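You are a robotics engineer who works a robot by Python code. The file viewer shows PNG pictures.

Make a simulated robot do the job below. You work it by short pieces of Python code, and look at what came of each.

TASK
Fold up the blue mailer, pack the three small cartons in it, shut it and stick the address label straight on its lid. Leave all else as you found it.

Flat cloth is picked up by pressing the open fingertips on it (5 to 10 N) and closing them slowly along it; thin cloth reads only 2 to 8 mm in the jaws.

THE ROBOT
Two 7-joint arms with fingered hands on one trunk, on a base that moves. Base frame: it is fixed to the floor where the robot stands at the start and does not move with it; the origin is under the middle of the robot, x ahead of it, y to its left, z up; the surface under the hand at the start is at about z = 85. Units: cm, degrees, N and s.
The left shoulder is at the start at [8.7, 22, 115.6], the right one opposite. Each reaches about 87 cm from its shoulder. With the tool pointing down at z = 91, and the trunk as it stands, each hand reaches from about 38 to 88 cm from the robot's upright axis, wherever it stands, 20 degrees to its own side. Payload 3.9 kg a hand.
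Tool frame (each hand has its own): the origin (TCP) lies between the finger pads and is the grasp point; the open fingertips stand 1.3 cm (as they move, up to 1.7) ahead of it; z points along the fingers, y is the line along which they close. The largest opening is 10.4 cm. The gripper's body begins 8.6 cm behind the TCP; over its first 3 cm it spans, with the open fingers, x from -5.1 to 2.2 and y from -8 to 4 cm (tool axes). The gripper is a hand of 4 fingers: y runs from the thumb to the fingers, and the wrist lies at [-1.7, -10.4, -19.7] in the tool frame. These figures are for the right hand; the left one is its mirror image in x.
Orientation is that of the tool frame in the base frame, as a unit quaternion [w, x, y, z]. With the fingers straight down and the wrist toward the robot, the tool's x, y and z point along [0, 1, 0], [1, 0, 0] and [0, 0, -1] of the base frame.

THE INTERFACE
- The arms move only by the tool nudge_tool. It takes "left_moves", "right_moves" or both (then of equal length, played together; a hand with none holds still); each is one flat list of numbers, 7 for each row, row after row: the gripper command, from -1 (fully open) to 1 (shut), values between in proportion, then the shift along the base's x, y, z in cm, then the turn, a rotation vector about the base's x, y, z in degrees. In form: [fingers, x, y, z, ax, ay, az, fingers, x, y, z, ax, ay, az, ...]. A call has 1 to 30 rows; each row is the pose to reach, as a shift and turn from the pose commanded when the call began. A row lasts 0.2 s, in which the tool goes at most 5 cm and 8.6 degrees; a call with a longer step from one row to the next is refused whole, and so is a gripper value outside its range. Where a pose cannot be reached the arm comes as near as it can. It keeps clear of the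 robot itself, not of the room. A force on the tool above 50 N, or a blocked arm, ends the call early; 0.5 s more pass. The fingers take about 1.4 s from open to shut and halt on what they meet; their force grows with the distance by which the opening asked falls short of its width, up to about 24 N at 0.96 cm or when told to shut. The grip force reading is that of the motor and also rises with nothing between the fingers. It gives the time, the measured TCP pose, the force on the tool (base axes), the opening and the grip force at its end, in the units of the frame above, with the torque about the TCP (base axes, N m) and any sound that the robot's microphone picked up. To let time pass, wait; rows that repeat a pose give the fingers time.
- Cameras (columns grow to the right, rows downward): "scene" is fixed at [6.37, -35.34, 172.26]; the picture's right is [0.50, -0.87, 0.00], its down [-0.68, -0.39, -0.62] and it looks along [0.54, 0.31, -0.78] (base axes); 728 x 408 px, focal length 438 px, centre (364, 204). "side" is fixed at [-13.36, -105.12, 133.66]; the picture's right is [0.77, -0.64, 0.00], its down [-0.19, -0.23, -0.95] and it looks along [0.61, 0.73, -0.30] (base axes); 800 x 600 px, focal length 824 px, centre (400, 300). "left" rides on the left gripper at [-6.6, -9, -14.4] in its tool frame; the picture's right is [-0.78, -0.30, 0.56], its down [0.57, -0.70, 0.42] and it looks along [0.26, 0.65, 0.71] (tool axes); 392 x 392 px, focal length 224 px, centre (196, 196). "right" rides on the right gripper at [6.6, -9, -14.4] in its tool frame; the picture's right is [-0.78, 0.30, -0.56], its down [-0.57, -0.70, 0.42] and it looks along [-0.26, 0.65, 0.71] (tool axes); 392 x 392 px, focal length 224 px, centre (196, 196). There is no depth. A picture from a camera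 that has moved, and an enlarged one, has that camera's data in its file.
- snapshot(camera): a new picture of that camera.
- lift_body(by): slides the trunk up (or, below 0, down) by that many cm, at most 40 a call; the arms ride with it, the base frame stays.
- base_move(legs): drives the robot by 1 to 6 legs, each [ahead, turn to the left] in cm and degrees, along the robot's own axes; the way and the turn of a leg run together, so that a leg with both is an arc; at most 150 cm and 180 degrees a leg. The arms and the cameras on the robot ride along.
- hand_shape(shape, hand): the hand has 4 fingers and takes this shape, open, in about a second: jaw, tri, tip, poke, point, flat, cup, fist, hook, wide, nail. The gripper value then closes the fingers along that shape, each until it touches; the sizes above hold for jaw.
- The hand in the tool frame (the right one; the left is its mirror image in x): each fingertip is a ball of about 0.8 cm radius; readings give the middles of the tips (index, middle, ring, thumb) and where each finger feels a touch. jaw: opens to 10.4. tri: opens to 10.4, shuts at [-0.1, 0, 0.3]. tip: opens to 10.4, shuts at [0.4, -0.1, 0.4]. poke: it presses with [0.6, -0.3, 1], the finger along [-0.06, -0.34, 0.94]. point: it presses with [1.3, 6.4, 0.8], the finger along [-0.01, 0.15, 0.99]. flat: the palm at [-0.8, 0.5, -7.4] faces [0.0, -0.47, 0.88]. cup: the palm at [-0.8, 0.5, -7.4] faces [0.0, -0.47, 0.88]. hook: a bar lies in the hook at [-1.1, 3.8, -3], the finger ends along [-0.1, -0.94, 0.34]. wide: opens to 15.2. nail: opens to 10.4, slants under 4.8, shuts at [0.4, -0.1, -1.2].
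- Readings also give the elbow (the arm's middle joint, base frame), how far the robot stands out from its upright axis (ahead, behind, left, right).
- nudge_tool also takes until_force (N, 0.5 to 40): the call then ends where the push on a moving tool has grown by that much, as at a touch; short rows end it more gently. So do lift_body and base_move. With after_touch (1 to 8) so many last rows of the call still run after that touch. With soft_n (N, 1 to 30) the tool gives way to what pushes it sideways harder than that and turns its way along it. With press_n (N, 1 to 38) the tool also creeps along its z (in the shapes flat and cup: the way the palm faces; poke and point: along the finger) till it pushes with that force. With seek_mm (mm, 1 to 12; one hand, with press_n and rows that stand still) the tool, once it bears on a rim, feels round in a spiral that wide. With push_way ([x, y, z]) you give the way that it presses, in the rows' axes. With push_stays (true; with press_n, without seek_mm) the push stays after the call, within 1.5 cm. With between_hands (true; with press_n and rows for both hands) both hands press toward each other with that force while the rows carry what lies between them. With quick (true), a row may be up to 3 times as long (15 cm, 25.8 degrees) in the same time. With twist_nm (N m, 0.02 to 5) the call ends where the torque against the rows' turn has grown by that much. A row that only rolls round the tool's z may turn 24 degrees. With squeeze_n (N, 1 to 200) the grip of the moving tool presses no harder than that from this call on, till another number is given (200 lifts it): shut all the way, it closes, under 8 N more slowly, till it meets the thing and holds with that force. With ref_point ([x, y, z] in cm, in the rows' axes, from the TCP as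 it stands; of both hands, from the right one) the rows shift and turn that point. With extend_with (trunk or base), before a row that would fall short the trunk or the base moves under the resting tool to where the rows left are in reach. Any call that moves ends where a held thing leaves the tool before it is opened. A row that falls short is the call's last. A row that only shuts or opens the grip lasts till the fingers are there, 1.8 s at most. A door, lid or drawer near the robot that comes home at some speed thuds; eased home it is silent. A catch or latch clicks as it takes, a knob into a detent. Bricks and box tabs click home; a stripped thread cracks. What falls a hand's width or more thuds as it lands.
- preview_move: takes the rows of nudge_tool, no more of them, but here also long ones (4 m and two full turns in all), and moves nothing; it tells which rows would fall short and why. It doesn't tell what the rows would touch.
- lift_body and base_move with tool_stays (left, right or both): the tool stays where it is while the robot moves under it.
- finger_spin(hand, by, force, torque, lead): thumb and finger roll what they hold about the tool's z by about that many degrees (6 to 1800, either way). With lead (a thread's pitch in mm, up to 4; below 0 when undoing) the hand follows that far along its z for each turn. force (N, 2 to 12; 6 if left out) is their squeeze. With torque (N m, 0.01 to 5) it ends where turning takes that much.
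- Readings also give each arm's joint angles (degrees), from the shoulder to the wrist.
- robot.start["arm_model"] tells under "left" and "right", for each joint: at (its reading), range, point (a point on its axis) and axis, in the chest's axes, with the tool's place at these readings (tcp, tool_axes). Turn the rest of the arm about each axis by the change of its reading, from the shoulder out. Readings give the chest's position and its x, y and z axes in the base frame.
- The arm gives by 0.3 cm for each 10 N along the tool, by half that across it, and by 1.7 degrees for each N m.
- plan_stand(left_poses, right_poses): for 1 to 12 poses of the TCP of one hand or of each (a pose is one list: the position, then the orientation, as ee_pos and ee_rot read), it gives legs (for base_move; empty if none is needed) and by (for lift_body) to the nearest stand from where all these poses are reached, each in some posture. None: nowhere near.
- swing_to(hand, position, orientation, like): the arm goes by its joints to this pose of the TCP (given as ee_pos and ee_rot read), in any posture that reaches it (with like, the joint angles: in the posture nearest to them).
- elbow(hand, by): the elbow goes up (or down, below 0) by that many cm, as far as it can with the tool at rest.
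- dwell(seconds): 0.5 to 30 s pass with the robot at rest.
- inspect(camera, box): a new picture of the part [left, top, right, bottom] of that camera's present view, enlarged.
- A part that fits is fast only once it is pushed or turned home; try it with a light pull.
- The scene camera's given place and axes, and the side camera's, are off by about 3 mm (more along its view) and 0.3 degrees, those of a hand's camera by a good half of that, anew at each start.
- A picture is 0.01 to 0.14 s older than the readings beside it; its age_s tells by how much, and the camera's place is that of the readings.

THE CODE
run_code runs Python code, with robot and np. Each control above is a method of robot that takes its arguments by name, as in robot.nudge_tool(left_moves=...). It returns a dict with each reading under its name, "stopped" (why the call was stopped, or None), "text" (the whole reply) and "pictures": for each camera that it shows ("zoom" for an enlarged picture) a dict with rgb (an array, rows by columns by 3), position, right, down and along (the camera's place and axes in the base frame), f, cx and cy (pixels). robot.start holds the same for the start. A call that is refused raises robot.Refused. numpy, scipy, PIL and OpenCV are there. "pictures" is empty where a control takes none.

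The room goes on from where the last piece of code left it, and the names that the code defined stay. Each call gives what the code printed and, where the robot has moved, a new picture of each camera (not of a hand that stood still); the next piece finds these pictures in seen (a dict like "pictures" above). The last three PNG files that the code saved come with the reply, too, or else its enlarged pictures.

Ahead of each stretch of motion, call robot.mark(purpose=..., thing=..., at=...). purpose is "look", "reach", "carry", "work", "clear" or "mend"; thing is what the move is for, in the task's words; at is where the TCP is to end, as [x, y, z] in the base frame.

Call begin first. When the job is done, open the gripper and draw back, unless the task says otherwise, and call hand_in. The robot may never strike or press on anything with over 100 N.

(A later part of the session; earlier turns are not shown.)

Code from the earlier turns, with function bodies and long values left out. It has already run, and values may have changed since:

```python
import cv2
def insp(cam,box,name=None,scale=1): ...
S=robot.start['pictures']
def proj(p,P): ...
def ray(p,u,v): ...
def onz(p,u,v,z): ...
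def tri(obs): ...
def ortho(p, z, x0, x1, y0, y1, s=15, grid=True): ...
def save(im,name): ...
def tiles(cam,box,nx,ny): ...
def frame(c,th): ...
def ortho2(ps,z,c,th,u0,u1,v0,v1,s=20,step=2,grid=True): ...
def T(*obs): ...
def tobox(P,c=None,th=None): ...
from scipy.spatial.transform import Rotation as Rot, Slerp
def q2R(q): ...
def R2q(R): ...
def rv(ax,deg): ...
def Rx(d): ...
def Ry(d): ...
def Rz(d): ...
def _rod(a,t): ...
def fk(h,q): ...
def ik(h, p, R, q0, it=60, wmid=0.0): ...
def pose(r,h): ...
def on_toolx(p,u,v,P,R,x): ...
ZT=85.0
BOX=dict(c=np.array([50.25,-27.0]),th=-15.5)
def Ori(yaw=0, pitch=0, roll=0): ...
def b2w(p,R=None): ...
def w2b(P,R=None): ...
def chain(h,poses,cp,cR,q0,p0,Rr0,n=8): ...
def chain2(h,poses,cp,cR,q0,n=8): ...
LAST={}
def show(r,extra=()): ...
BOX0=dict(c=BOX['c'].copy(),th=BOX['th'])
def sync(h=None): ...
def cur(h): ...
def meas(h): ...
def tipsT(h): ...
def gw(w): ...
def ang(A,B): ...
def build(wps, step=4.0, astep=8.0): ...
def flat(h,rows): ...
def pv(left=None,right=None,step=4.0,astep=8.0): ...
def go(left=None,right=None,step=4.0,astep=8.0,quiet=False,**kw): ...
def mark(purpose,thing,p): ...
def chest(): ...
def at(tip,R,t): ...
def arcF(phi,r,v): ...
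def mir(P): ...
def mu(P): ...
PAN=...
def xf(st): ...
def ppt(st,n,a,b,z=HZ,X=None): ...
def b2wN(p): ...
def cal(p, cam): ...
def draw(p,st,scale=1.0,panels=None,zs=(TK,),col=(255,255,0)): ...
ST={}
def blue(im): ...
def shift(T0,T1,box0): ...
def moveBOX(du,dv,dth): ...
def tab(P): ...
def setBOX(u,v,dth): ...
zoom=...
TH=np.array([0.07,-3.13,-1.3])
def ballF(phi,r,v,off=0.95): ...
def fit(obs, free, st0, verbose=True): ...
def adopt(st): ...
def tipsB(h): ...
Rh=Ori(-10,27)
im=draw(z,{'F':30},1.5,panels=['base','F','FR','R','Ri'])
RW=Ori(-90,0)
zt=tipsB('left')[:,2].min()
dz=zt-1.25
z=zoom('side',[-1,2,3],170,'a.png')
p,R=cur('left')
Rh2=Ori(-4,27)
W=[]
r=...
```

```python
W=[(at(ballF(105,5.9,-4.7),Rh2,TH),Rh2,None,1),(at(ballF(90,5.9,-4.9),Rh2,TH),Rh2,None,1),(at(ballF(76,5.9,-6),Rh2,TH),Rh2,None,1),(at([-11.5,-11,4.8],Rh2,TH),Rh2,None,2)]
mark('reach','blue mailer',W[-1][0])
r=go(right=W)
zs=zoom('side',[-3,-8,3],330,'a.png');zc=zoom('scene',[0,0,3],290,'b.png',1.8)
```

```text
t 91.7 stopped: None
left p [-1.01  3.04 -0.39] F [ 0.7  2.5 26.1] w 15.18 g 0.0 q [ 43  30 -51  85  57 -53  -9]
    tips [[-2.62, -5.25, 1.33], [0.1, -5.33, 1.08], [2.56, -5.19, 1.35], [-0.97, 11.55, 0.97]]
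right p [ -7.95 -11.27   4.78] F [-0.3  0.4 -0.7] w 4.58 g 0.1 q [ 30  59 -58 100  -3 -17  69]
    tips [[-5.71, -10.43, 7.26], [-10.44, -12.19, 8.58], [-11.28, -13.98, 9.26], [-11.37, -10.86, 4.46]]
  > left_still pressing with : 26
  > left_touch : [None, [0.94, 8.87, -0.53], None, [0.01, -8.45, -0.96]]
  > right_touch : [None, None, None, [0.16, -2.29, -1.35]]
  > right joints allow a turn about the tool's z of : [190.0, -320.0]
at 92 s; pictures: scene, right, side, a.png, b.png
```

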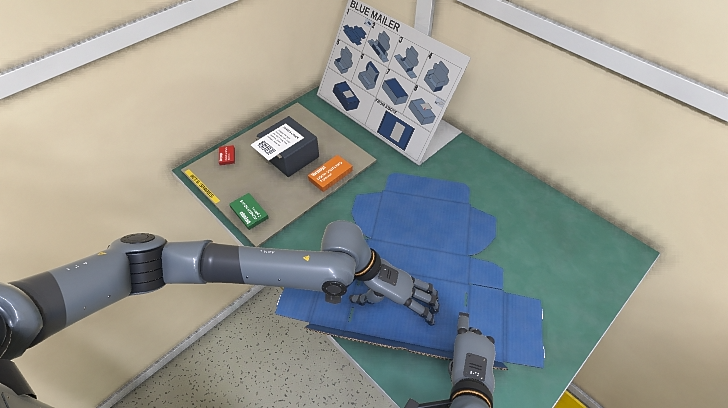

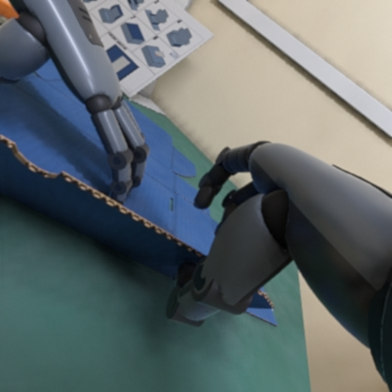

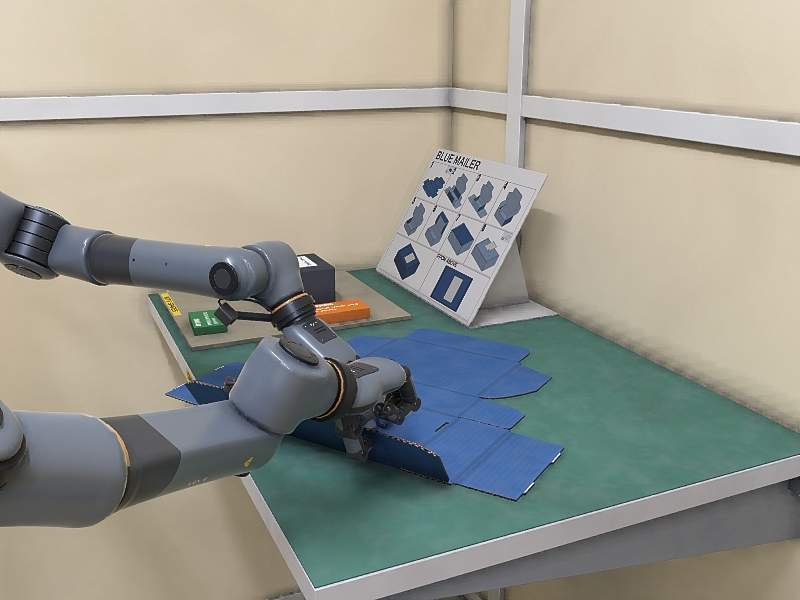

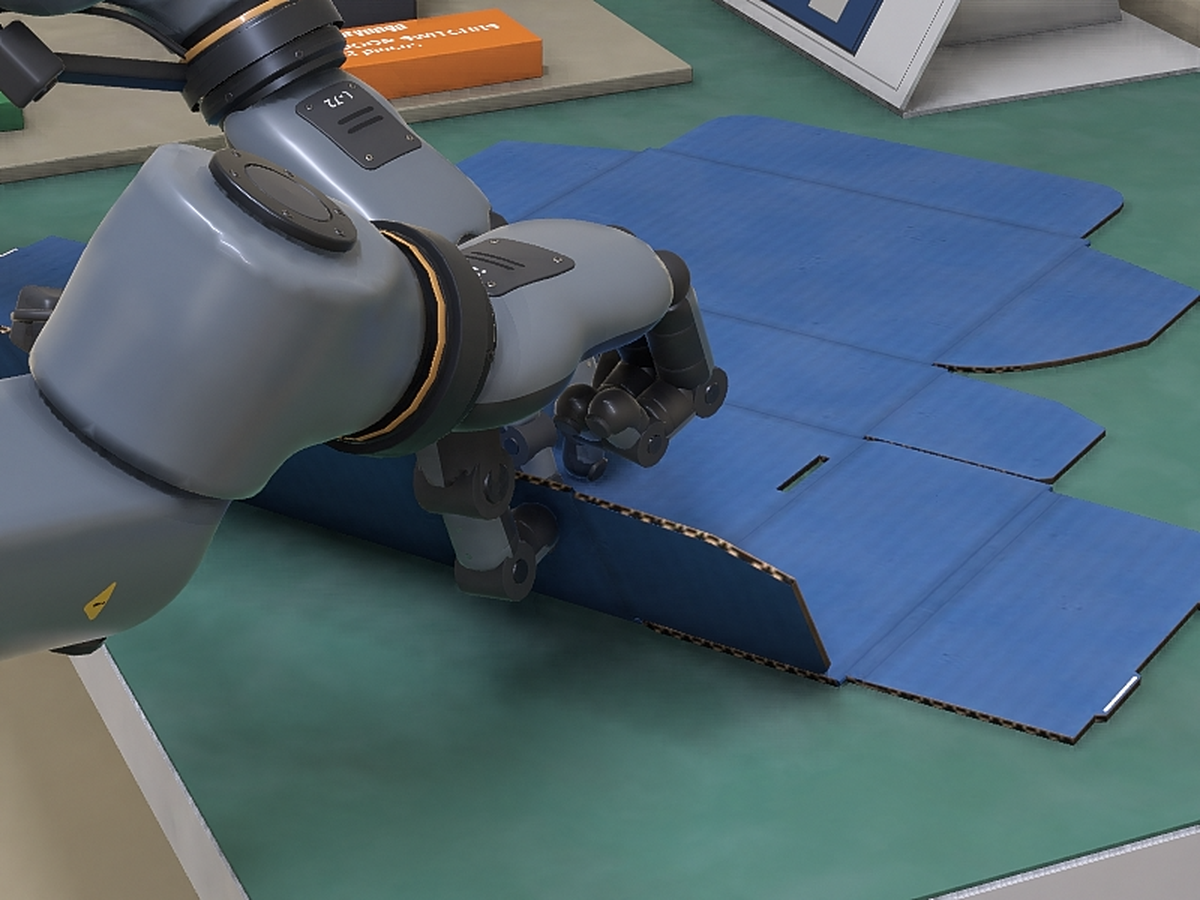

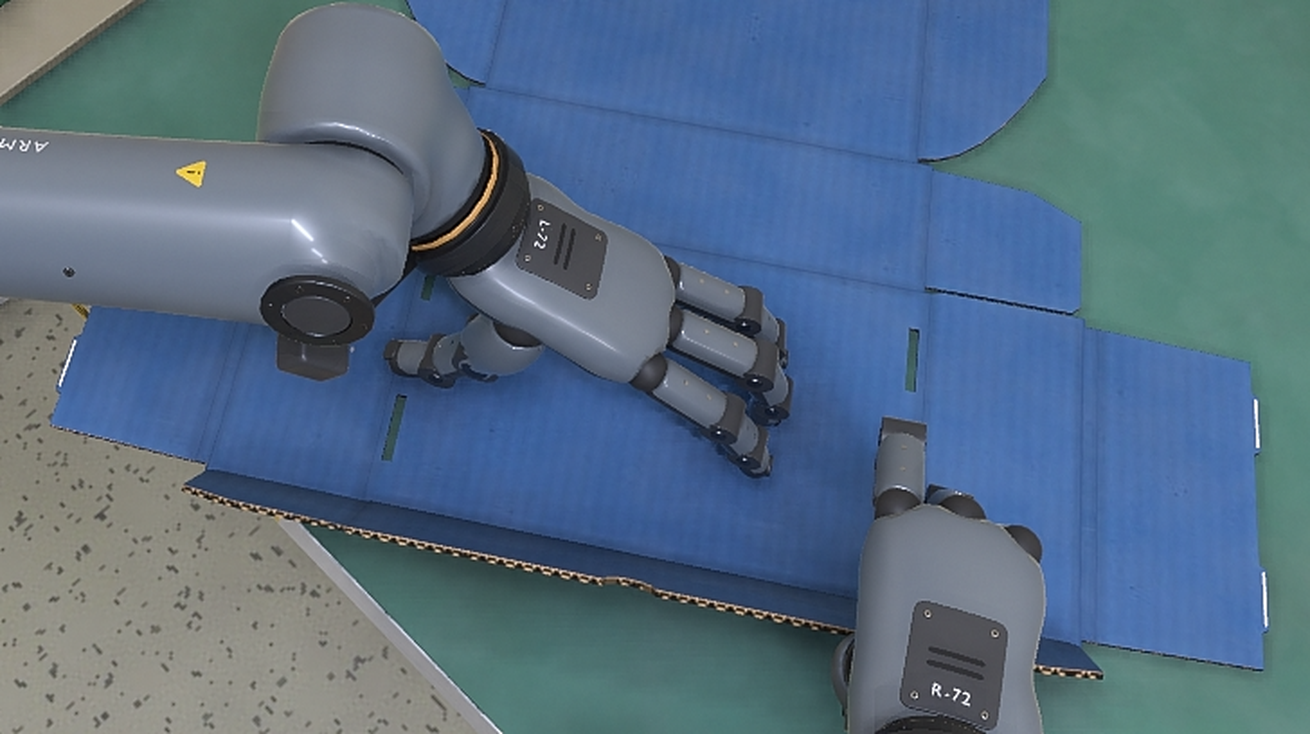

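```python
obs=[(zs,1.5,1073,737,'Ri',-7.4,-27.55,.3),(zs,1.5,1105,430,'BR',13.5,-19.6,.3),(zs,1.5,502,141,'DL',27.95,17.7,.3),(zs,1.5,794,579,'FR',-13.5,-19.6,.3),(zs,1.5,573,487,'F',-15.3,-12.08,.3),
(zc,1.8,1250,362,'Ri',7.4,-27.55,.3),(zc,1.8,1262,668,'Ri',-7.4,-27.55,.3),(zc,1.8,52,424,'Li',-7.4,27.55,.3),(zc,1.8,1081,221,'BR',13.5,-19.6,.3),(zc,1.8,1102,674,'FR',-13.5,-19.6,.3),(zc,1.8,184,483,'FL',-13.5,19.6,.3)]
st=fit(obs,['du','dv','dth','F'],{'F':60});adopt(st)
print(np.round(tipsB('right'),2))
```

```text
{'du': 0.25, 'dv': -0.06, 'dth': 0.83, 'F': 58.45} res [0.05 0.27 0.36 0.07 0.14 0.04 0.1  0.15 0.06 0.07 0.16]
box in table frame [-4.77  2.42] 33.7 robot in box frame [-53.7  36.5  37.8]
[[ -6.11 -10.28   7.26]
 [-10.86 -11.97   8.58]
 [-11.72 -13.74   9.26]
 [-11.77 -10.63   4.46]]
at 92 s; pictures: none, as the robot has not moved
```

```python
def dw(s=1.0):
    r=robot.dwell(seconds=s);B=Rz(BOX['th'])
    for k,v in r.items():
        if k not in('text','pictures'): LAST[k]=v
    print('t',r['clock'],{k:np.round(B.T@np.array(v),2).tolist() for k,v in r.items() if 'mean force' in k},{k:v for k,v in r.items() if 'touch' in k or 'sound' in k});return r
r=dw(1.5)
sync('left');p,R=cur('left')
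RW=Ori(-90,0)
mark('work','blue mailer',[3.4,3.0,-0.4])
r=go(left=[(p+[0.2,0,1.3],R,-1,1),([3.2,3.0,0.9],RW,-1,2),([3.4,3.0,0.0],RW,-1,1)],quiet=True)
p,R=cur('left')
r=go(left=[(p-[0,0,0.3],R,-1,1),(p-[0,0,0.3],R,-1,6)],press_n=26,push_stays=True)
```

```text
t 93.2 {'left_mean force': [0.68, 2.19, 26.09], 'right_mean force': [-0.78, 0.37, -0.21]} {'left_touch': [None, [0.98, 8.92, -0.55], None, [0.03, -8.54, -0.91]], 'right_touch': [None, None, None, [0.1, -2.3, -1.46]]}
t 96.0 stopped: None
left p [ 3.13  3.06 -0.45] F [-6.   4.2 25.8] w 15.17 g 0.1 q [ 47  28 -49  75  63 -53 -16]
    tips [[1.56, -5.24, 1.24], [4.2, -5.35, 1.11], [6.74, -5.15, 1.26], [3.09, 11.49, 0.95]]
right p [ -8.53 -10.96   4.9 ] F [ 0.4  0.4 -0.8] w 4.49 g 0.0 q [ 30  59 -58 100  -3 -17  69]
    tips [[-6.29, -10.13, 7.39], [-11.04, -11.85, 8.7], [-11.89, -13.63, 9.37], [-11.94, -10.6, 4.68]]
  > left_mean force : [-7.34, 2.17, 26.25]
  > left_still pressing with : 26
  > left_touch : [None, [1.01, 9.0, -0.6], None, [0.1, -8.37, -0.88]]
  > right_mean force : [0.02, -0.07, 0.01]
  > left joints allow a turn about the tool's z of : [40.0, -130.0]
at 96 s; pictures: scene, left, side
```

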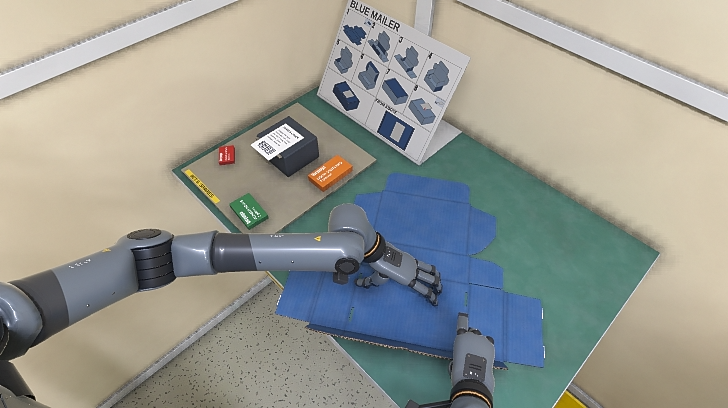

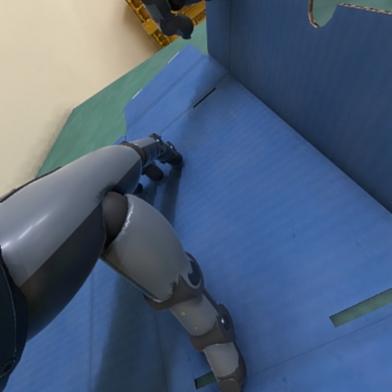

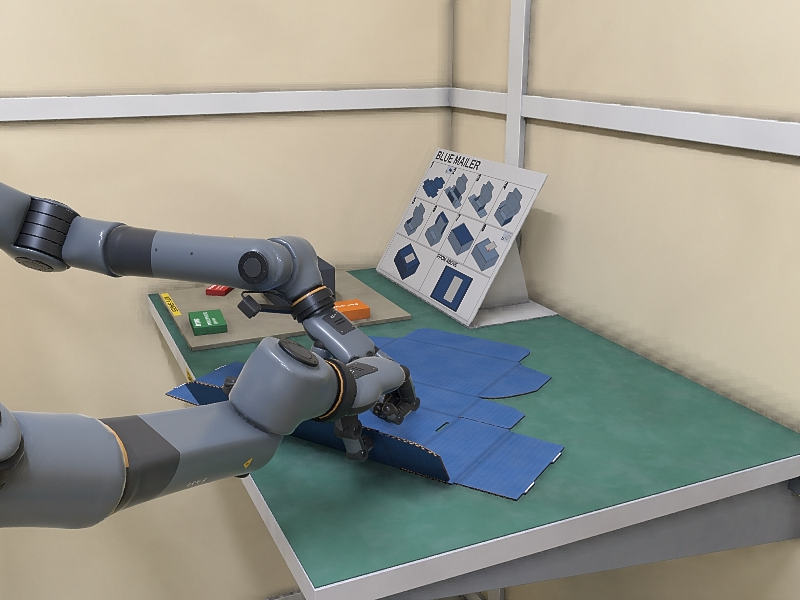

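```python
W=[]
for phi,r_,v,pit in ((62,5.7,-9.8,27),(72,5.7,-9,27),(84,5.8,-8.4,26),(96,5.9,-8.3,24),(108,5.9,-8.3,21),(120,6.0,-8.3,18),(131,6.0,-8.3,15),(141,6.0,-8.3,12),(150,6.0,-8.3,10)):
    R=Ori(-4,pit);W.append((at(ballF(phi,r_,v,1.05),R,TH),R,None,1))
W.append((W[-1][0],W[-1][1],None,2))
mark('work','blue mailer',W[-1][0])
r=pv(right=W)
if 'every row' in r['text']:
    r=go(right=W)
    r=dw(1.0);r=dw(1.0)
    zs=zoom('side',[-3,-8,3],330);save(draw(zs,{'F':150},1.5,panels=['base','F','FR','R','Ri','lid']),'a.png')
```

```text
11 rows: every row is in reach
t 98.7 stopped: None
left p [ 3.05  3.11 -0.47] F [ 0.4 -0.6 23.3] w 15.17 g 0.1 q [ 47  28 -49  75  62 -53 -16]
    tips [[1.55, -5.21, 1.17], [4.21, -5.3, 1.09], [6.73, -5.08, 1.2], [3.05, 11.54, 0.95]]
right p [-0.34 -8.58  3.9 ] F [-13.7   0.6  13.3] w 4.63 g 0.0 q [ 65  48 -86  86  41 -28  52]
    tips [[2.54, -7.76, 5.6], [-1.56, -9.58, 8.26], [-2.14, -11.39, 9.12], [-3.72, -8.37, 4.72]]
  > left_mean force : [0.31, 0.52, 23.29]
  > left_still pressing with : 26
  > left_touch : [None, [0.9, 9.04, -0.69], None, [0.16, -8.54, -0.86]]
  > right_mean force : [-13.86, -4.8, 13.39]
  > right_touch : [None, None, None, [0.65, -2.71, -0.43]]
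  > right joints allow a turn about the tool's z of : [100.0, -10.0]
t 99.7 {'left_mean force': [0.13, -0.63, 24.38], 'right_mean force': [-14.2, 0.36, 12.49]} {'left_touch': [None, [0.83, 9.03, -0.74], None, [-0.01, -8.48, -0.88]], 'right_touch': [None, None, None, [0.58, -2.7, -0.43]]}
t 100.7 {'left_mean force': [0.44, -0.06, 24.48], 'right_mean force': [-13.54, 0.13, 11.94]} {'left_touch': [None, [0.93, 8.94, -0.59], None, [-0.02, -8.49, -0.87]], 'right_touch': [None, None, None, [0.6, -2.74, -0.38]]}
at 101 s; pictures: scene, right, side, a.png
```

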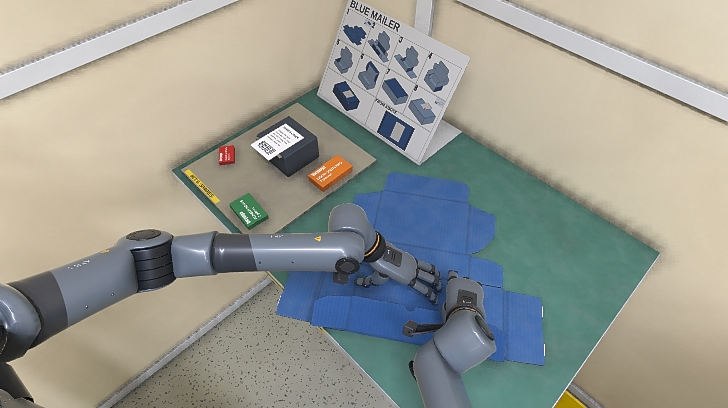

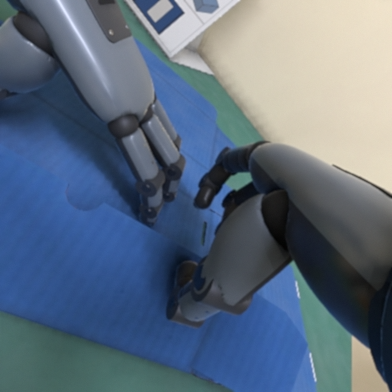

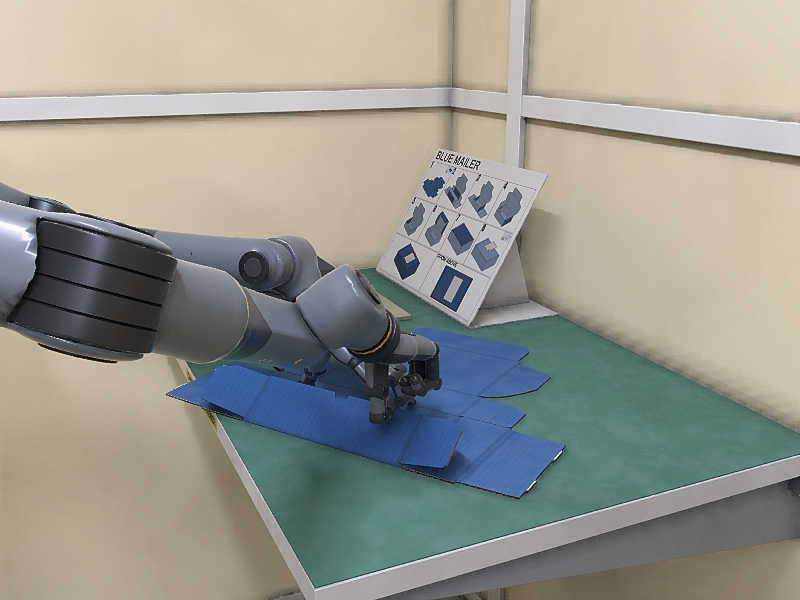

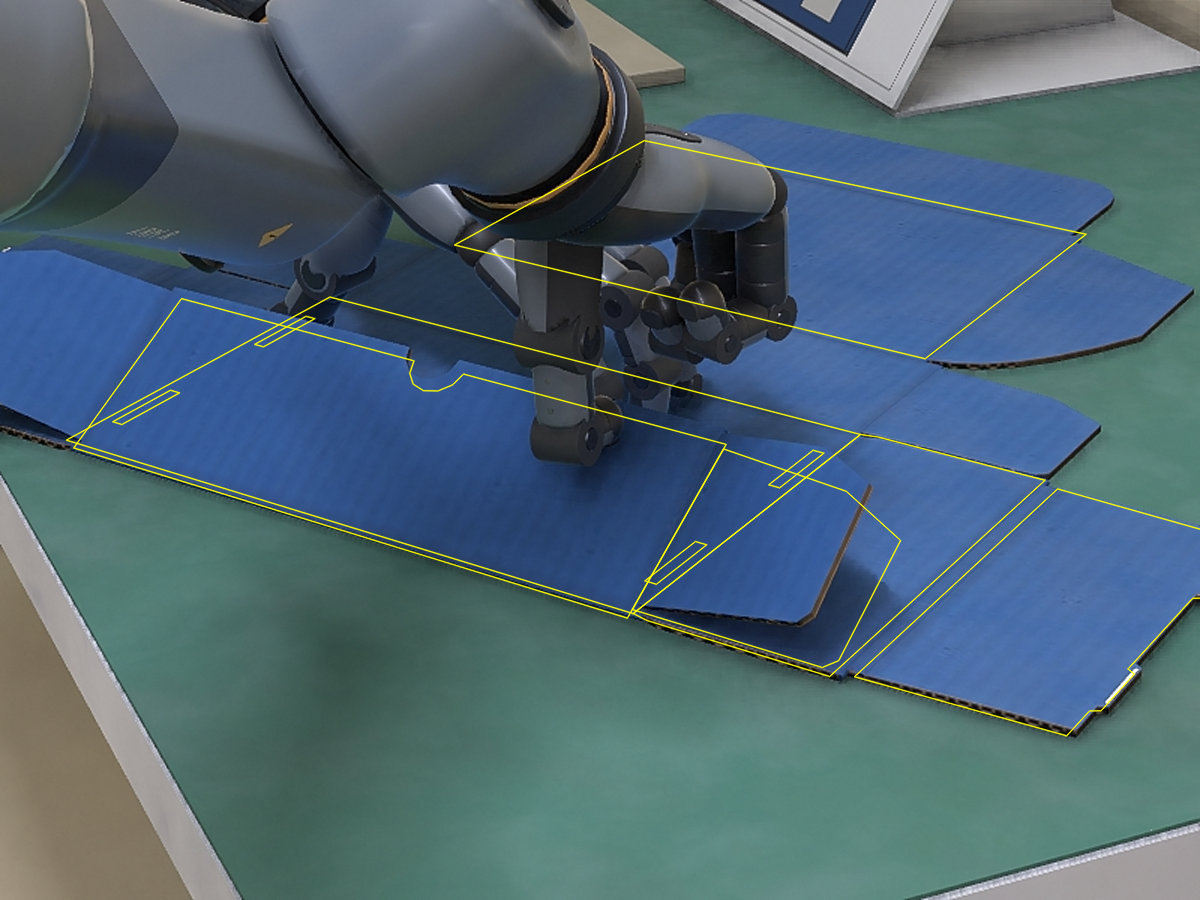

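```python
sync('right')
W=[]
for phi,r_,v,pit in ((132,6.0,-8.3,12),(118,6.0,-8.3,15),(104,5.9,-8.3,18),(90,5.9,-8.3,21),(76,5.8,-8.6,24),(62,5.7,-9.5,27)):
    R=Ori(-4,pit);W.append((at(ballF(phi,r_,v,1.05),R,TH),R,None,1))
mark('clear','blue mailer',W[-1][0])
r=go(right=W)
zs=zoom('side',[-3,-8,3],330,'a.png');zc=zoom('scene',[0,0,3],290,'b.png',1.8)
```

```text
t 103.0 stopped: None
left p [ 3.16  2.93 -0.39] F [-3.2  2.6 27.1] w 15.17 g 0.1 q [ 47  28 -49  75  63 -52 -16]
    tips [[1.63, -5.37, 1.31], [4.34, -5.41, 1.16], [6.81, -5.26, 1.34], [3.13, 11.43, 0.96]]
right p [-7.72 -9.92  4.09] F [-0.3 -1.2  0.7] w 4.54 g 0.0 q [ 29  56 -57  98  -3 -16  67]
    tips [[-5.51, -9.08, 6.6], [-10.24, -10.88, 7.86], [-11.07, -12.68, 8.52], [-11.1, -9.64, 3.84]]
  > left_still pressing with : 26
  > left_touch : [None, [0.99, 8.97, -0.65], None, [0.02, -8.38, -0.94]]
  > right joints allow a turn about the tool's z of : [190.0, -310.0]
at 103 s; pictures: scene, right, side, a.png, b.png
```

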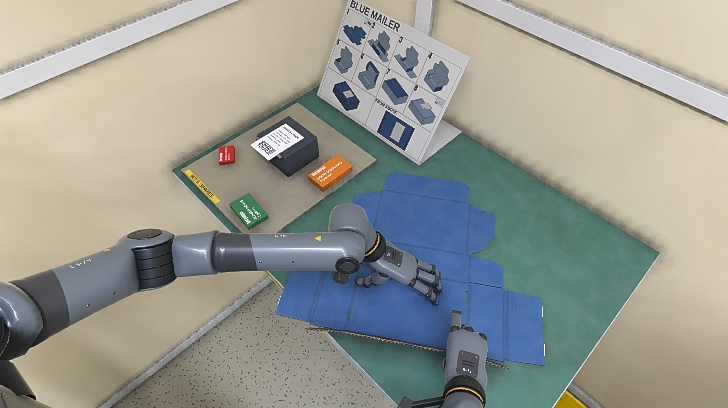

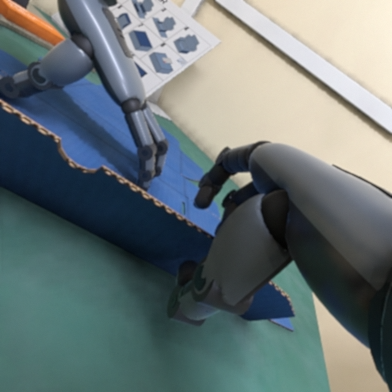

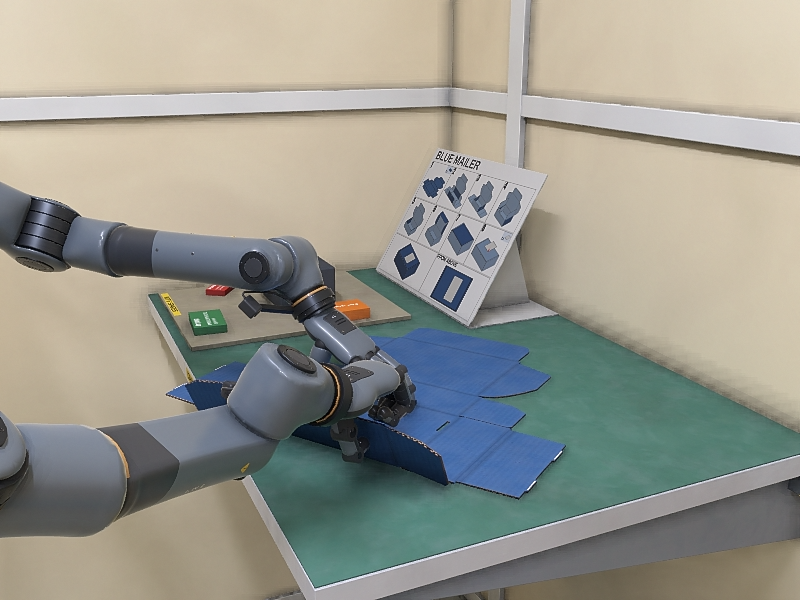

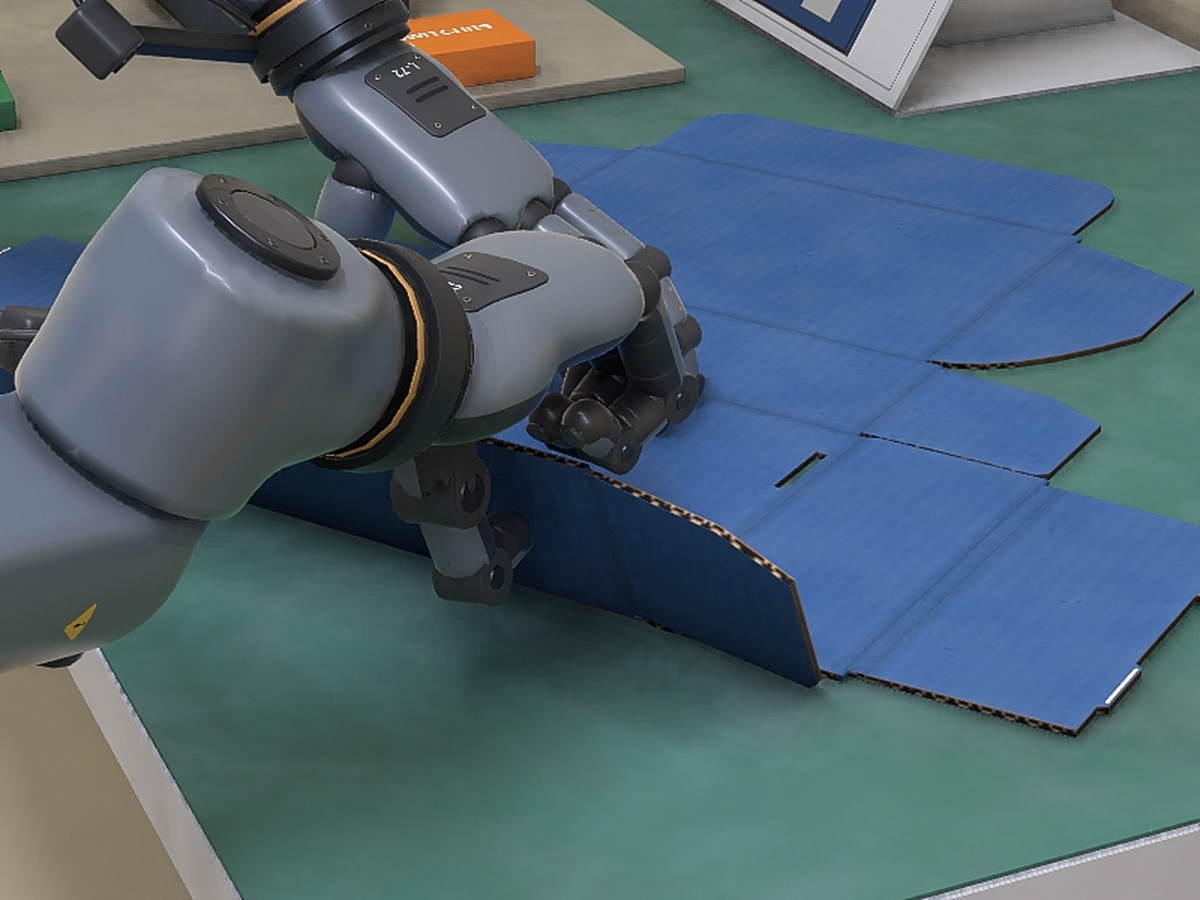

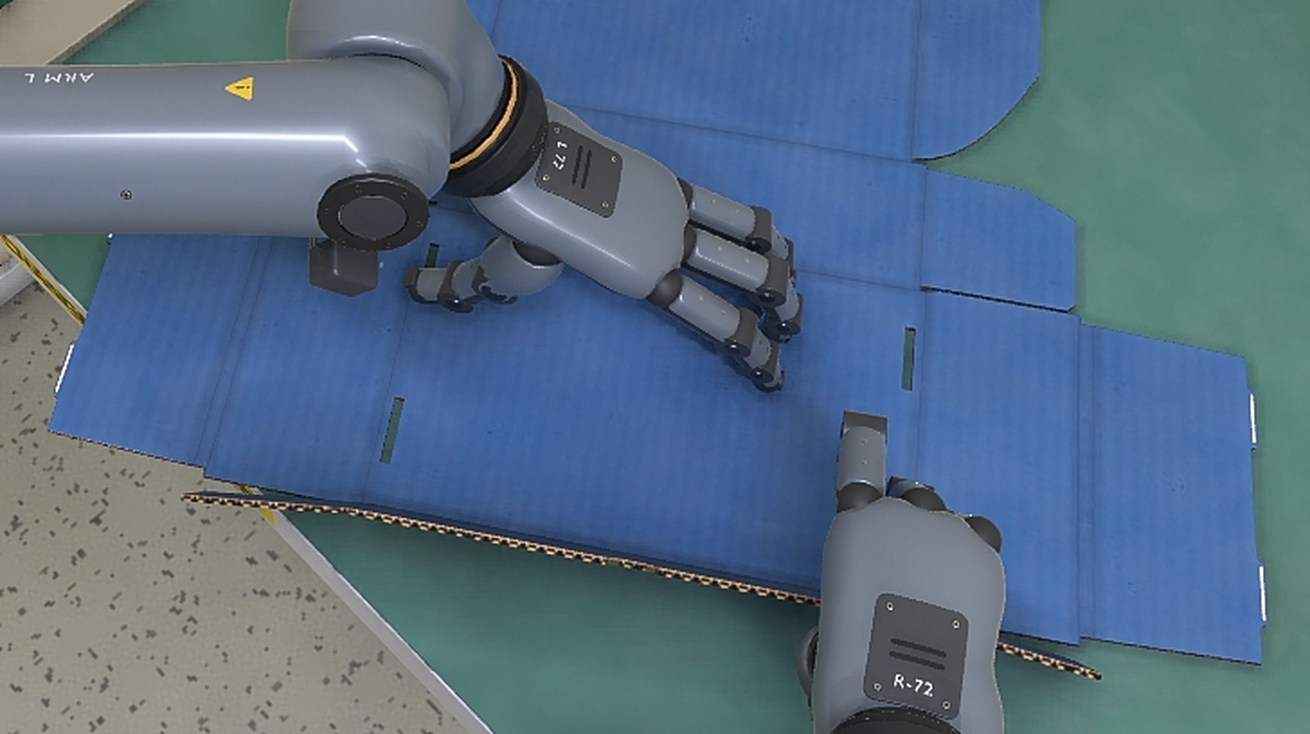

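```python
obs=[(zs,1.5,1076,732,'Ri',-7.4,-27.55,.3),(zs,1.5,1101,426,'BR',13.5,-19.6,.3),(zs,1.5,1193,289,'DR',27.95,-17.7,.3),(zs,1.5,794,580,'FR',-13.5,-19.6,.3),(zs,1.5,591,464,'F',-15.3,-12.08,.3),(zs,1.5,821,680,'FR',-8.7,-19.6,.3),
(zc,1.8,1245,357,'Ri',7.4,-27.55,.3),(zc,1.8,1260,663,'Ri',-7.4,-27.55,.3),(zc,1.8,48,429,'Li',-7.4,27.55,.3),(zc,1.8,1075,218,'BR',13.5,-19.6,.3),(zc,1.8,1101,675,'FR',-13.5,-19.6,.3),(zc,1.8,181,494,'FL',-13.5,19.6,.3),(zc,1.8,352,510,'F',-15.3,12.08,.3),(zc,1.8,604,559,'F',-15.3,1.1,.3)]
st=fit(obs,['du','dv','dth','F','FR','FL'],{'F':70});adopt(st)
print(np.round(tipsB('right'),2))
```

```text
{'du': 0.2, 'dv': -0.06, 'dth': 0.59, 'F': 65.36, 'FR': -7.36, 'FL': -5.99} res [0.08 0.27 0.35 0.05 0.19 0.07 0.03 0.09 0.16 0.08 0.06 0.01 0.2  0.07]
box in table frame [-4.57  2.47] 34.3 robot in box frame [-53.6  37.1  37.7]
[[ -5.8   -8.95   6.6 ]
 [-10.55 -10.71   7.86]
 [-11.39 -12.5    8.52]
 [-11.4   -9.46   3.84]]
at 103 s; pictures: none, as the robot has not moved
```

```python
def seg(a,b,ra,rb,name,n=None):
    a=np.array(a,float);b=np.array(b,float);n=n or max(2,int(np.linalg.norm(b-a)/0.6)+1)
    return [(a+(b-a)*t,ra+(rb-ra)*t,name) for t in np.linspace(0,1,n)]
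def jawtips(w,shape='jaw'):
    if shape=='wide' and w>10.4:
        t=(w-10.4)/4.8;A=jawtips(10.4);B=np.array([[1.5,8.17,-1.39],[-1.1,8.25,-1.23],[-3.75,8.19,-1.5],[0.07,-8.28,-1.34]]);return A+(B-A)*t
    t=w/10.4
    A=np.array([[0.7,0.8,0.4],[-1.1,0.8,0.4],[-3,0.8,0],[0,-0.9,0.3]]);B=np.array([[1.15,5.86,0.28],[-1.13,5.98,0.42],[-3.5,5.96,0],[0.03,-6,0.12]])
    return A+(B-A)*t
def hand_spheres(h,w,shape='jaw',tips=None):
    tp=jawtips(w,shape) if tips is None else np.array(tips)*([-1,1,1] if h=='left' else [1,1,1])
    o=[]
    for i,(nm,x) in enumerate((('index',1.2),('middle',-1.15),('ring',-3.5))):
        m=np.array([x,2.9,-7.7 if i!=1 else -7.5]);t=tp[i];d=t-m;L=np.linalg.norm(d);e=d/L;nrm=np.array([0,e[2],-e[1]])
        if shape in('nail','tip','point','poke') and L<6:   # curled
            pip=np.array([x,3.2,-3.3]);dip=np.array([x,0.7,-3.1])
        elif shape=='nail' and w<5:
            pip=np.array([t[0]+.2,t[1]+2.6,-3.6]);dip=t+[0,1.5,-0.3]
        else:
            bow=np.sqrt(max(8.65**2-L**2,0))*0.42;pip=m+d*0.52+nrm*bow;dip=m+d*0.82+nrm*bow*0.55
        o+=seg(m,pip,1.0,0.92,nm+'1')+seg(pip,dip,0.9,0.82,nm+'2')+seg(dip,t,0.82,0.8,nm+'3')
    c=np.array([-0.2,-2.4,-9.2]);t=tp[3];d=t-c
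    if shape=='nail' and w<5: ip=t+[0,-1.85,-0.48];mc=np.array([0,t[1]-1.6,-5.3])
    else:
        L=np.linalg.norm(d);e=d/L;nrm=np.array([0,-e[2],e[1]]);bow=np.sqrt(max(10.15**2-L**2,0))*0.42
        mc=c+d*0.47+nrm*bow;ip=c+d*0.8+nrm*bow*0.6
    o+=seg(c,mc,1.45,1.25,'thumb1')+seg(mc,ip,1.1,0.95,'thumb2')+seg(ip,t,0.92,0.8,'thumb3')
    dd=np.array([0,0.88,0.47])
    for x in(0.8,-1.45,-3.7):
        m=np.array([x,2.6,-7.85]);o+=seg(m,m-8.5*dd,1.35,1.7,'palm',9)
    ax=np.array([0,0.6,0.8]);f=np.array([-1.7,-6.2,-14.0]);e1=np.array([1,0,0.]);e2=np.cross(ax,e1)
    for a in np.linspace(0,2*np.pi,10,endpoint=False): o.append((f+2.6*(np.cos(a)*e1+np.sin(a)*e2),1.5,'flange'))
    o+=seg(f-3.5*ax,f-7*ax,4.3,5.0,'wrist',3)
    cam=np.array([6.6,-9,-14.4])-1.3*np.array([-0.26,0.65,0.71])
    o+=[(cam,2.5,'camera')]+seg(cam,f+[3,0,0],0.8,0.8,'bracket',5)
    P=np.array([x[0] for x in o]);r=np.array([x[1] for x in o]);nm=[x[2] for x in o]
    if h=='left': P=P*[-1,1,1]
    return P,r,np.array(nm)
def polyd(Q,ol):
    A=np.array(ol,float);Bq=np.roll(A,-1,0);E=Bq-A
    D=Q[:,None,:]-A[None];t=np.clip((D*E).sum(-1)/np.maximum((E*E).sum(-1),1e-9),0,1)
    d=np.linalg.norm(D-t[...,None]*E,axis=-1).min(1)
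    c=((A[None,:,1]>Q[:,None,1])!=(Bq[None,:,1]>Q[:,None,1]))&(Q[:,None,0]<A[None,:,0]+(Q[:,None,1]-A[None,:,1])*E[None,:,0]/np.where(E[:,1]==0,1e-9,E[:,1])[None])
    return np.where(c.sum(1)%2==1,0,d)
OBST={'tray':([-20.2,37.3,0],[21,73,0.85]),'green':([-17.6,41.7,0],[-11.2,51.3,2.3]),'orange':([2.7,38.7,0],[13.4,44.6,2.8]),'disp':([-4,48.5,0],[10.4,60.3,9.2]),'red':([-9,63,0],[-3.5,71.5,1.8]),'table':([-21.05,-29.6,-3],[47,74,0]),'sheet':([27,26.5,0],[46,72,27]),'wallL':([-150,75,-90],[60,90,200]),'wallB':([47.5,-100,-90],[60,90,200])}
def tabN(pb): return (b2wN(pb)-np.array([*BOX0['c'],ZT]))@Rz(BOX0['th'])
def clear(P,r,nm,st,thr=0.5,skip=()):
    X=xf(st);out={}
    def add(k,d):
        for g in set(nm[d<thr]):
            out[(str(g),k)]=round(float(d[nm==g].min()),1)
    for n in PAN:
        if n in skip: continue
        R,t=X[n];Q=(P-t)@R
        add(n,np.hypot(polyd(Q[:,:2],PAN[n][1]),np.maximum(np.abs(Q[:,2]-0.15)-0.15,0))-r)
    Tt=tabN(P)
    for k,(lo,hi) in OBST.items():
        if k in skip: continue
        add(k,np.linalg.norm(np.maximum(np.maximum(np.array(lo)-Tt,Tt-np.array(hi)),0),axis=1)-r)
    return out
def arm_spheres(h,q):
    cp,cR=chest();_,_,pts,axs=fk(h,q);B=np.array([w2b(cR@x+cp) for x in pts]);A=(axs@cR.T)@Rz(BOX['th'])
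    j5=B[4]+A[4]*((B[5]-B[4])@A[4])
    o=seg(B[2],B[3],6,6,'upper',6)+seg(B[3],B[4],6,5,'elbow',3)+seg(B[4],j5,4.5,4.5,'fore',8)+seg(j5,B[5],4.5,5,'wrist',3)
    return np.array([x[0] for x in o]),np.array([x[1] for x in o]),np.array([x[2] for x in o])
def body(h,p,R,w,shape,q=None,tips=None):
    P,r,nm=hand_spheres(h,w,shape,tips);P=P@R.T+p
    if q is not None:
        A,ra,na=arm_spheres(h,q);P=np.vstack([P,A]);r=np.r_[r,ra];nm=np.r_[nm,na]
    return P,r,nm
def hh(a,b):
    D=np.linalg.norm(a[0][:,None]-b[0][None],axis=-1)-a[1][:,None]-b[1][None];i,j=np.unravel_index(D.argmin(),D.shape)
    return round(float(D.min()),1),str(a[2][i]),str(b[2][j])
def ikb(h,p,R,q0,n=6):
    cp,cR=chest();P,Q=b2w(p,R);pc_=cR.T@(P-cp);Rc=cR.T@Q;pa,Ra,_,_=fk(h,q0);q=q0
    n=max(1,int(ang(Ra,Rc)/12),int(np.linalg.norm(pc_-pa)/5));sl=Slerp([0,1],Rot.from_matrix([Ra,Rc]))
    for t in np.linspace(0,1,n+1)[1:]: q,ep,er,_=ik(h,pa+(pc_-pa)*t,sl(t).as_matrix(),q,it=25,wmid=0.05)
    return q,ep,er
def drawb(im,p,b,scale,col=(255,80,80)):
    W=b2wN(b[0]);uv=proj(p,W)*scale;d=(W-p['position'])@p['along']
    for (u,v),rr,dd_ in zip(uv,b[1],d):
        if dd_>1: cv2.circle(im,(int(u),int(v)),int(rr*p['f']/dd_*scale),col,1,cv2.LINE_AA)
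    return im
z=S['side']|{'rgb':robot.snapshot(camera='side')['pictures']['side']['rgb']}
im=draw(z,ST,1.7)
for h,w,sh in(('left',15.2,'wide'),('right',4.5,'nail')):
    drawb(im,z,body(h,*meas(h),w,sh,np.array(LAST[h+'_joint angles']),tipsT(h)),1.7)
save(im,'a.png')
```

```text
at 103 s; pictures: a.png
```

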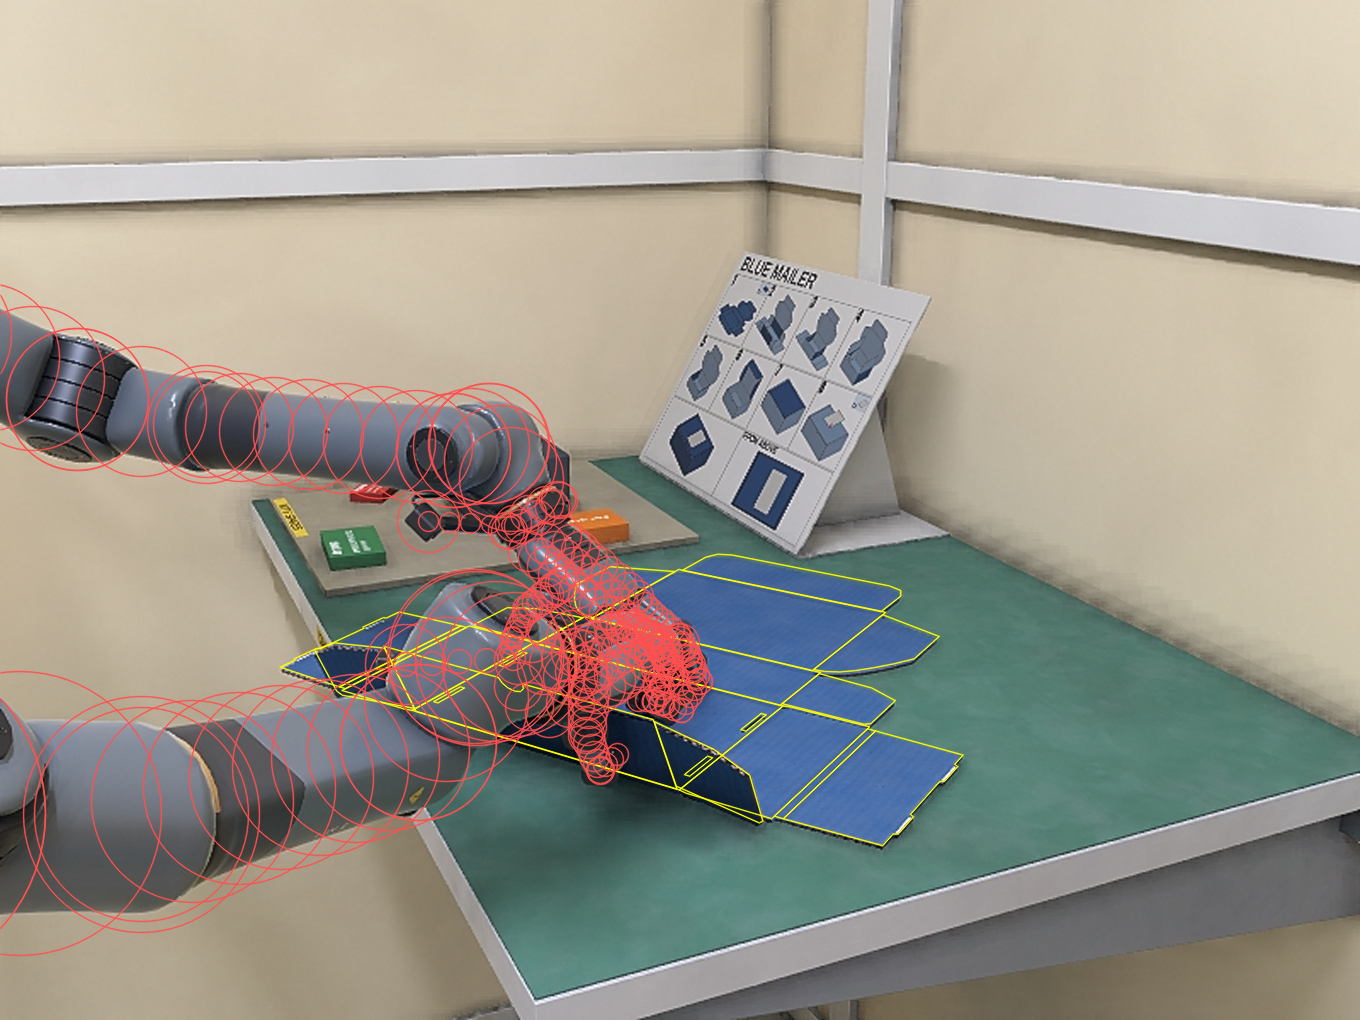

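```python
import contextlib,copy
@contextlib.contextmanager
def boxat(u,v,dth):
    old=dict(c=BOX['c'].copy(),th=BOX['th']);setBOX(u,v,dth)
    try: yield
    finally: BOX.update(old)
def Cup(rho,s=0,t=0,h='left'):
    a=np.radians(rho);y=np.array([np.sin(a),0,-np.cos(a)]);z=np.array([0,-1.,0]);x=np.cross(y,z)
    R=np.array([x,y,z]).T@Rx(-s)@Ry(t)
    if h=='right': R=np.diag([1,-1,1])@R@np.diag([-1,1,1])
    return R
print(np.round(Cup(0,10,0),2),np.round(Cup(90,0,20),2))
JL=jawtips(10.4)*[-1,1,1]
def solve_touch(h,R,w,shape,tipT,st,panel,a,b,parts,panels,gap=0.0):
    # put the tip under (a,b) of the panel's outer face, then back off along the normal till the parts just touch
    Rp_,t=xf(st)[panel];nrm=-Rp_[:,2];P,r,nm=hand_spheres(h,w,shape);k=np.array([any(n.startswith(x) for x in parts) for n in nm])
    X=xf(st)
    for off in np.arange(0.8,6,0.05):
        p=Rp_@np.array([a,b,0])+t+nrm*off-R@tipT;W=P[k]@R.T+p;ok=True
        for n in panels:
            Q=(W-X[n][1])@X[n][0];dp=polyd(Q[:,:2],PAN[n][1])
            d=np.where((dp==0),-Q[:,2],np.hypot(dp,np.maximum(np.abs(Q[:,2]-0.15)-0.15,0)))-r[k]
            if d.min()<gap: ok=False;break
        if ok: return p,off
    return p,off
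with boxat(-11,-1,12):
    print(w2b(LAST['chest position']))
    q=np.array(LAST['left_joint angles'])
    Rhold=Ori(0,0);ph=np.array([-2.4,3,1.4]);qr,_,_=ikb('right',ph,Rhold,np.array(LAST['right_joint angles']));br=body('right',ph,Rhold,6.2,'jaw',qr)
    print('hold',np.round(qr),clear(*br,{'F':65,'B':113}))
    for phi,rho,s,t in ((20,30,0,10),(20,20,-5,15),(30,30,-5,15),(45,42,-8,15),(60,55,-10,18),(75,68,-12,20),(90,80,-15,22),(100,86,-15,24),(113,92,-15,25),(125,98,-15,26),(140,104,-15,28)):
        st={'F':65,'B':phi,'FL':-6,'FR':-7};R=Cup(rho,s,t)
        p,off=solve_touch('left',R,10.4,'jaw',JL[2],st,'lid',18.2,12.6,('ring','middle','index'),('lid','DL','BL','B'))
        q,ep,er=ikb('left',p,R,q);b=body('left',p,R,10.4,'jaw',q)
        print(phi,np.round(p,1),round(off,2),np.round(q).astype(int),round(ep,1),round(er,1),hh(b,br),clear(*b,st,0.7))
```

```text
[[-1.    0.    0.  ]
 [ 0.    0.17 -0.98]
 [ 0.   -0.98 -0.17]] [[-0.    1.   -0.  ]
 [ 0.34  0.   -0.94]
 [-0.94 -0.   -0.34]]
[-56.64893335  16.03931293  37.74      ]
hold [ 47.  41. -73. 107.  22. -67.  73.] {('middle3', 'base'): -0.1, ('ring3', 'base'): 0.3, ('index3', 'base'): -0.0, ('thumb3', 'base'): 0.1, ('middle3', 'table'): 0.2, ('index3', 'table'): 0.3, ('thumb3', 'table'): 0.4}
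20 [19.1 12.   6.4] 4.25 [ 52  25 -24  41  90 -62  72] 0.0 0.0 (15.4, 'thumb3', 'index1') {('palm', 'DL'): 0.5, ('index1', 'DL'): 0.0, ('middle3', 'table'): -0.2, ('ring1', 'table'): -0.6, ('ring3', 'table'): -0.8, ('ring2', 'table'): -0.9, ('middle2', 'table'): 0.1}
20 [19.8 12.2  7.6] 2.95 [ 60  22 -19  27  91 -75  69] 3.0 0.9 (17.2, 'ring3', 'index2') {('middle1', 'DL'): 0.2, ('palm', 'DL'): 0.3, ('index1', 'DL'): 0.0, ('ring3', 'table'): -0.1, ('ring1', 'table'): 0.3, ('ring2', 'table'): -0.0}
30 [18.3 12.2  9.5] 2.95 [ 57  24 -19  35  90 -71  65] 0.0 0.0 (16.1, 'thumb3', 'index1') {('middle1', 'DL'): 0.2, ('palm', 'DL'): 0.3, ('index1', 'DL'): 0.0}
45 [15.4 12.5 12.4] 2.3 [ 42  30 -17  65  89 -65  68] 0.0 0.0 (14.4, 'thumb3', 'index1') {('middle1', 'DL'): 0.2, ('palm', 'DL'): 0.4, ('index1', 'DL'): 0.0}
60 [11.9 12.6 14.2] 2.0 [ 33  33 -16  82  86 -60  64] 0.0 0.0 (12.3, 'thumb3', 'palm') {('middle1', 'DL'): 0.1, ('palm', 'DL'): 0.2, ('index1', 'DL'): 0.0}
75 [ 8.  12.7 14.9] 1.7 [ 24  35 -16  96  82 -54  57] 0.0 0.0 (10.6, 'thumb3', 'palm') {('middle1', 'DL'): 0.1, ('palm', 'DL'): 0.1, ('index1', 'DL'): 0.0}
90 [ 3.8 12.9 14.7] 1.15 [ 16  37 -15 106  80 -50  47] 0.0 0.0 (8.0, 'thumb3', 'camera') {('middle3', 'lid'): 0.4, ('index3', 'lid'): 0.5, ('middle3', 'DL'): 0.4, ('middle1', 'DL'): 0.0, ('ring3', 'DL'): 0.3, ('index1', 'DL'): 0.0, ('middle2', 'DL'): 0.7, ('index3', 'DL'): 0.6, ('palm', 'DL'): 0.0}
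100 [ 1.3 12.8 14. ] 0.85 [ 11  38 -16 113  75 -46  45] 0.0 0.0 (5.8, 'thumb3', 'camera') {('middle3', 'lid'): 0.2, ('index3', 'lid'): 0.4, ('middle3', 'DL'): 0.2, ('middle1', 'DL'): 0.0, ('ring1', 'DL'): 0.6, ('ring3', 'DL'): 0.0, ('ring2', 'DL'): 0.5, ('index1', 'DL'): 0.2, ('middle2', 'DL'): 0.5, ('index3', 'DL'): 0.6, ('palm', 'DL'): -0.1}
113 [-1.4 12.7 12.9] 0.85 [  5  38 -17 118  70 -41  42] 0.0 0.0 (4.4, 'thumb3', 'camera') {('middle3', 'lid'): 0.4, ('middle3', 'DL'): 0.4, ('middle1', 'DL'): 0.6, ('ring3', 'DL'): 0.0, ('ring2', 'DL'): 0.6, ('palm', 'DL'): 0.5}
125 [-3.7 12.7 11.3] 0.8 [  0  37 -18 122  66 -36  36] 0.0 0.0 (4.7, 'thumb3', 'camera') {('middle3', 'lid'): 0.6, ('middle3', 'DL'): 0.6, ('ring3', 'DL'): 0.0, ('ring2', 'DL'): 0.6}
140 [-6.  12.6  9. ] 0.85 [ -6  36 -21 124  61 -31  30] 0.0 0.0 (4.4, 'index3', 'palm') {('thumb3', 'FL'): 0.5, ('ring3', 'DL'): 0.0}
at 103 s; pictures: none, as the robot has not moved
```

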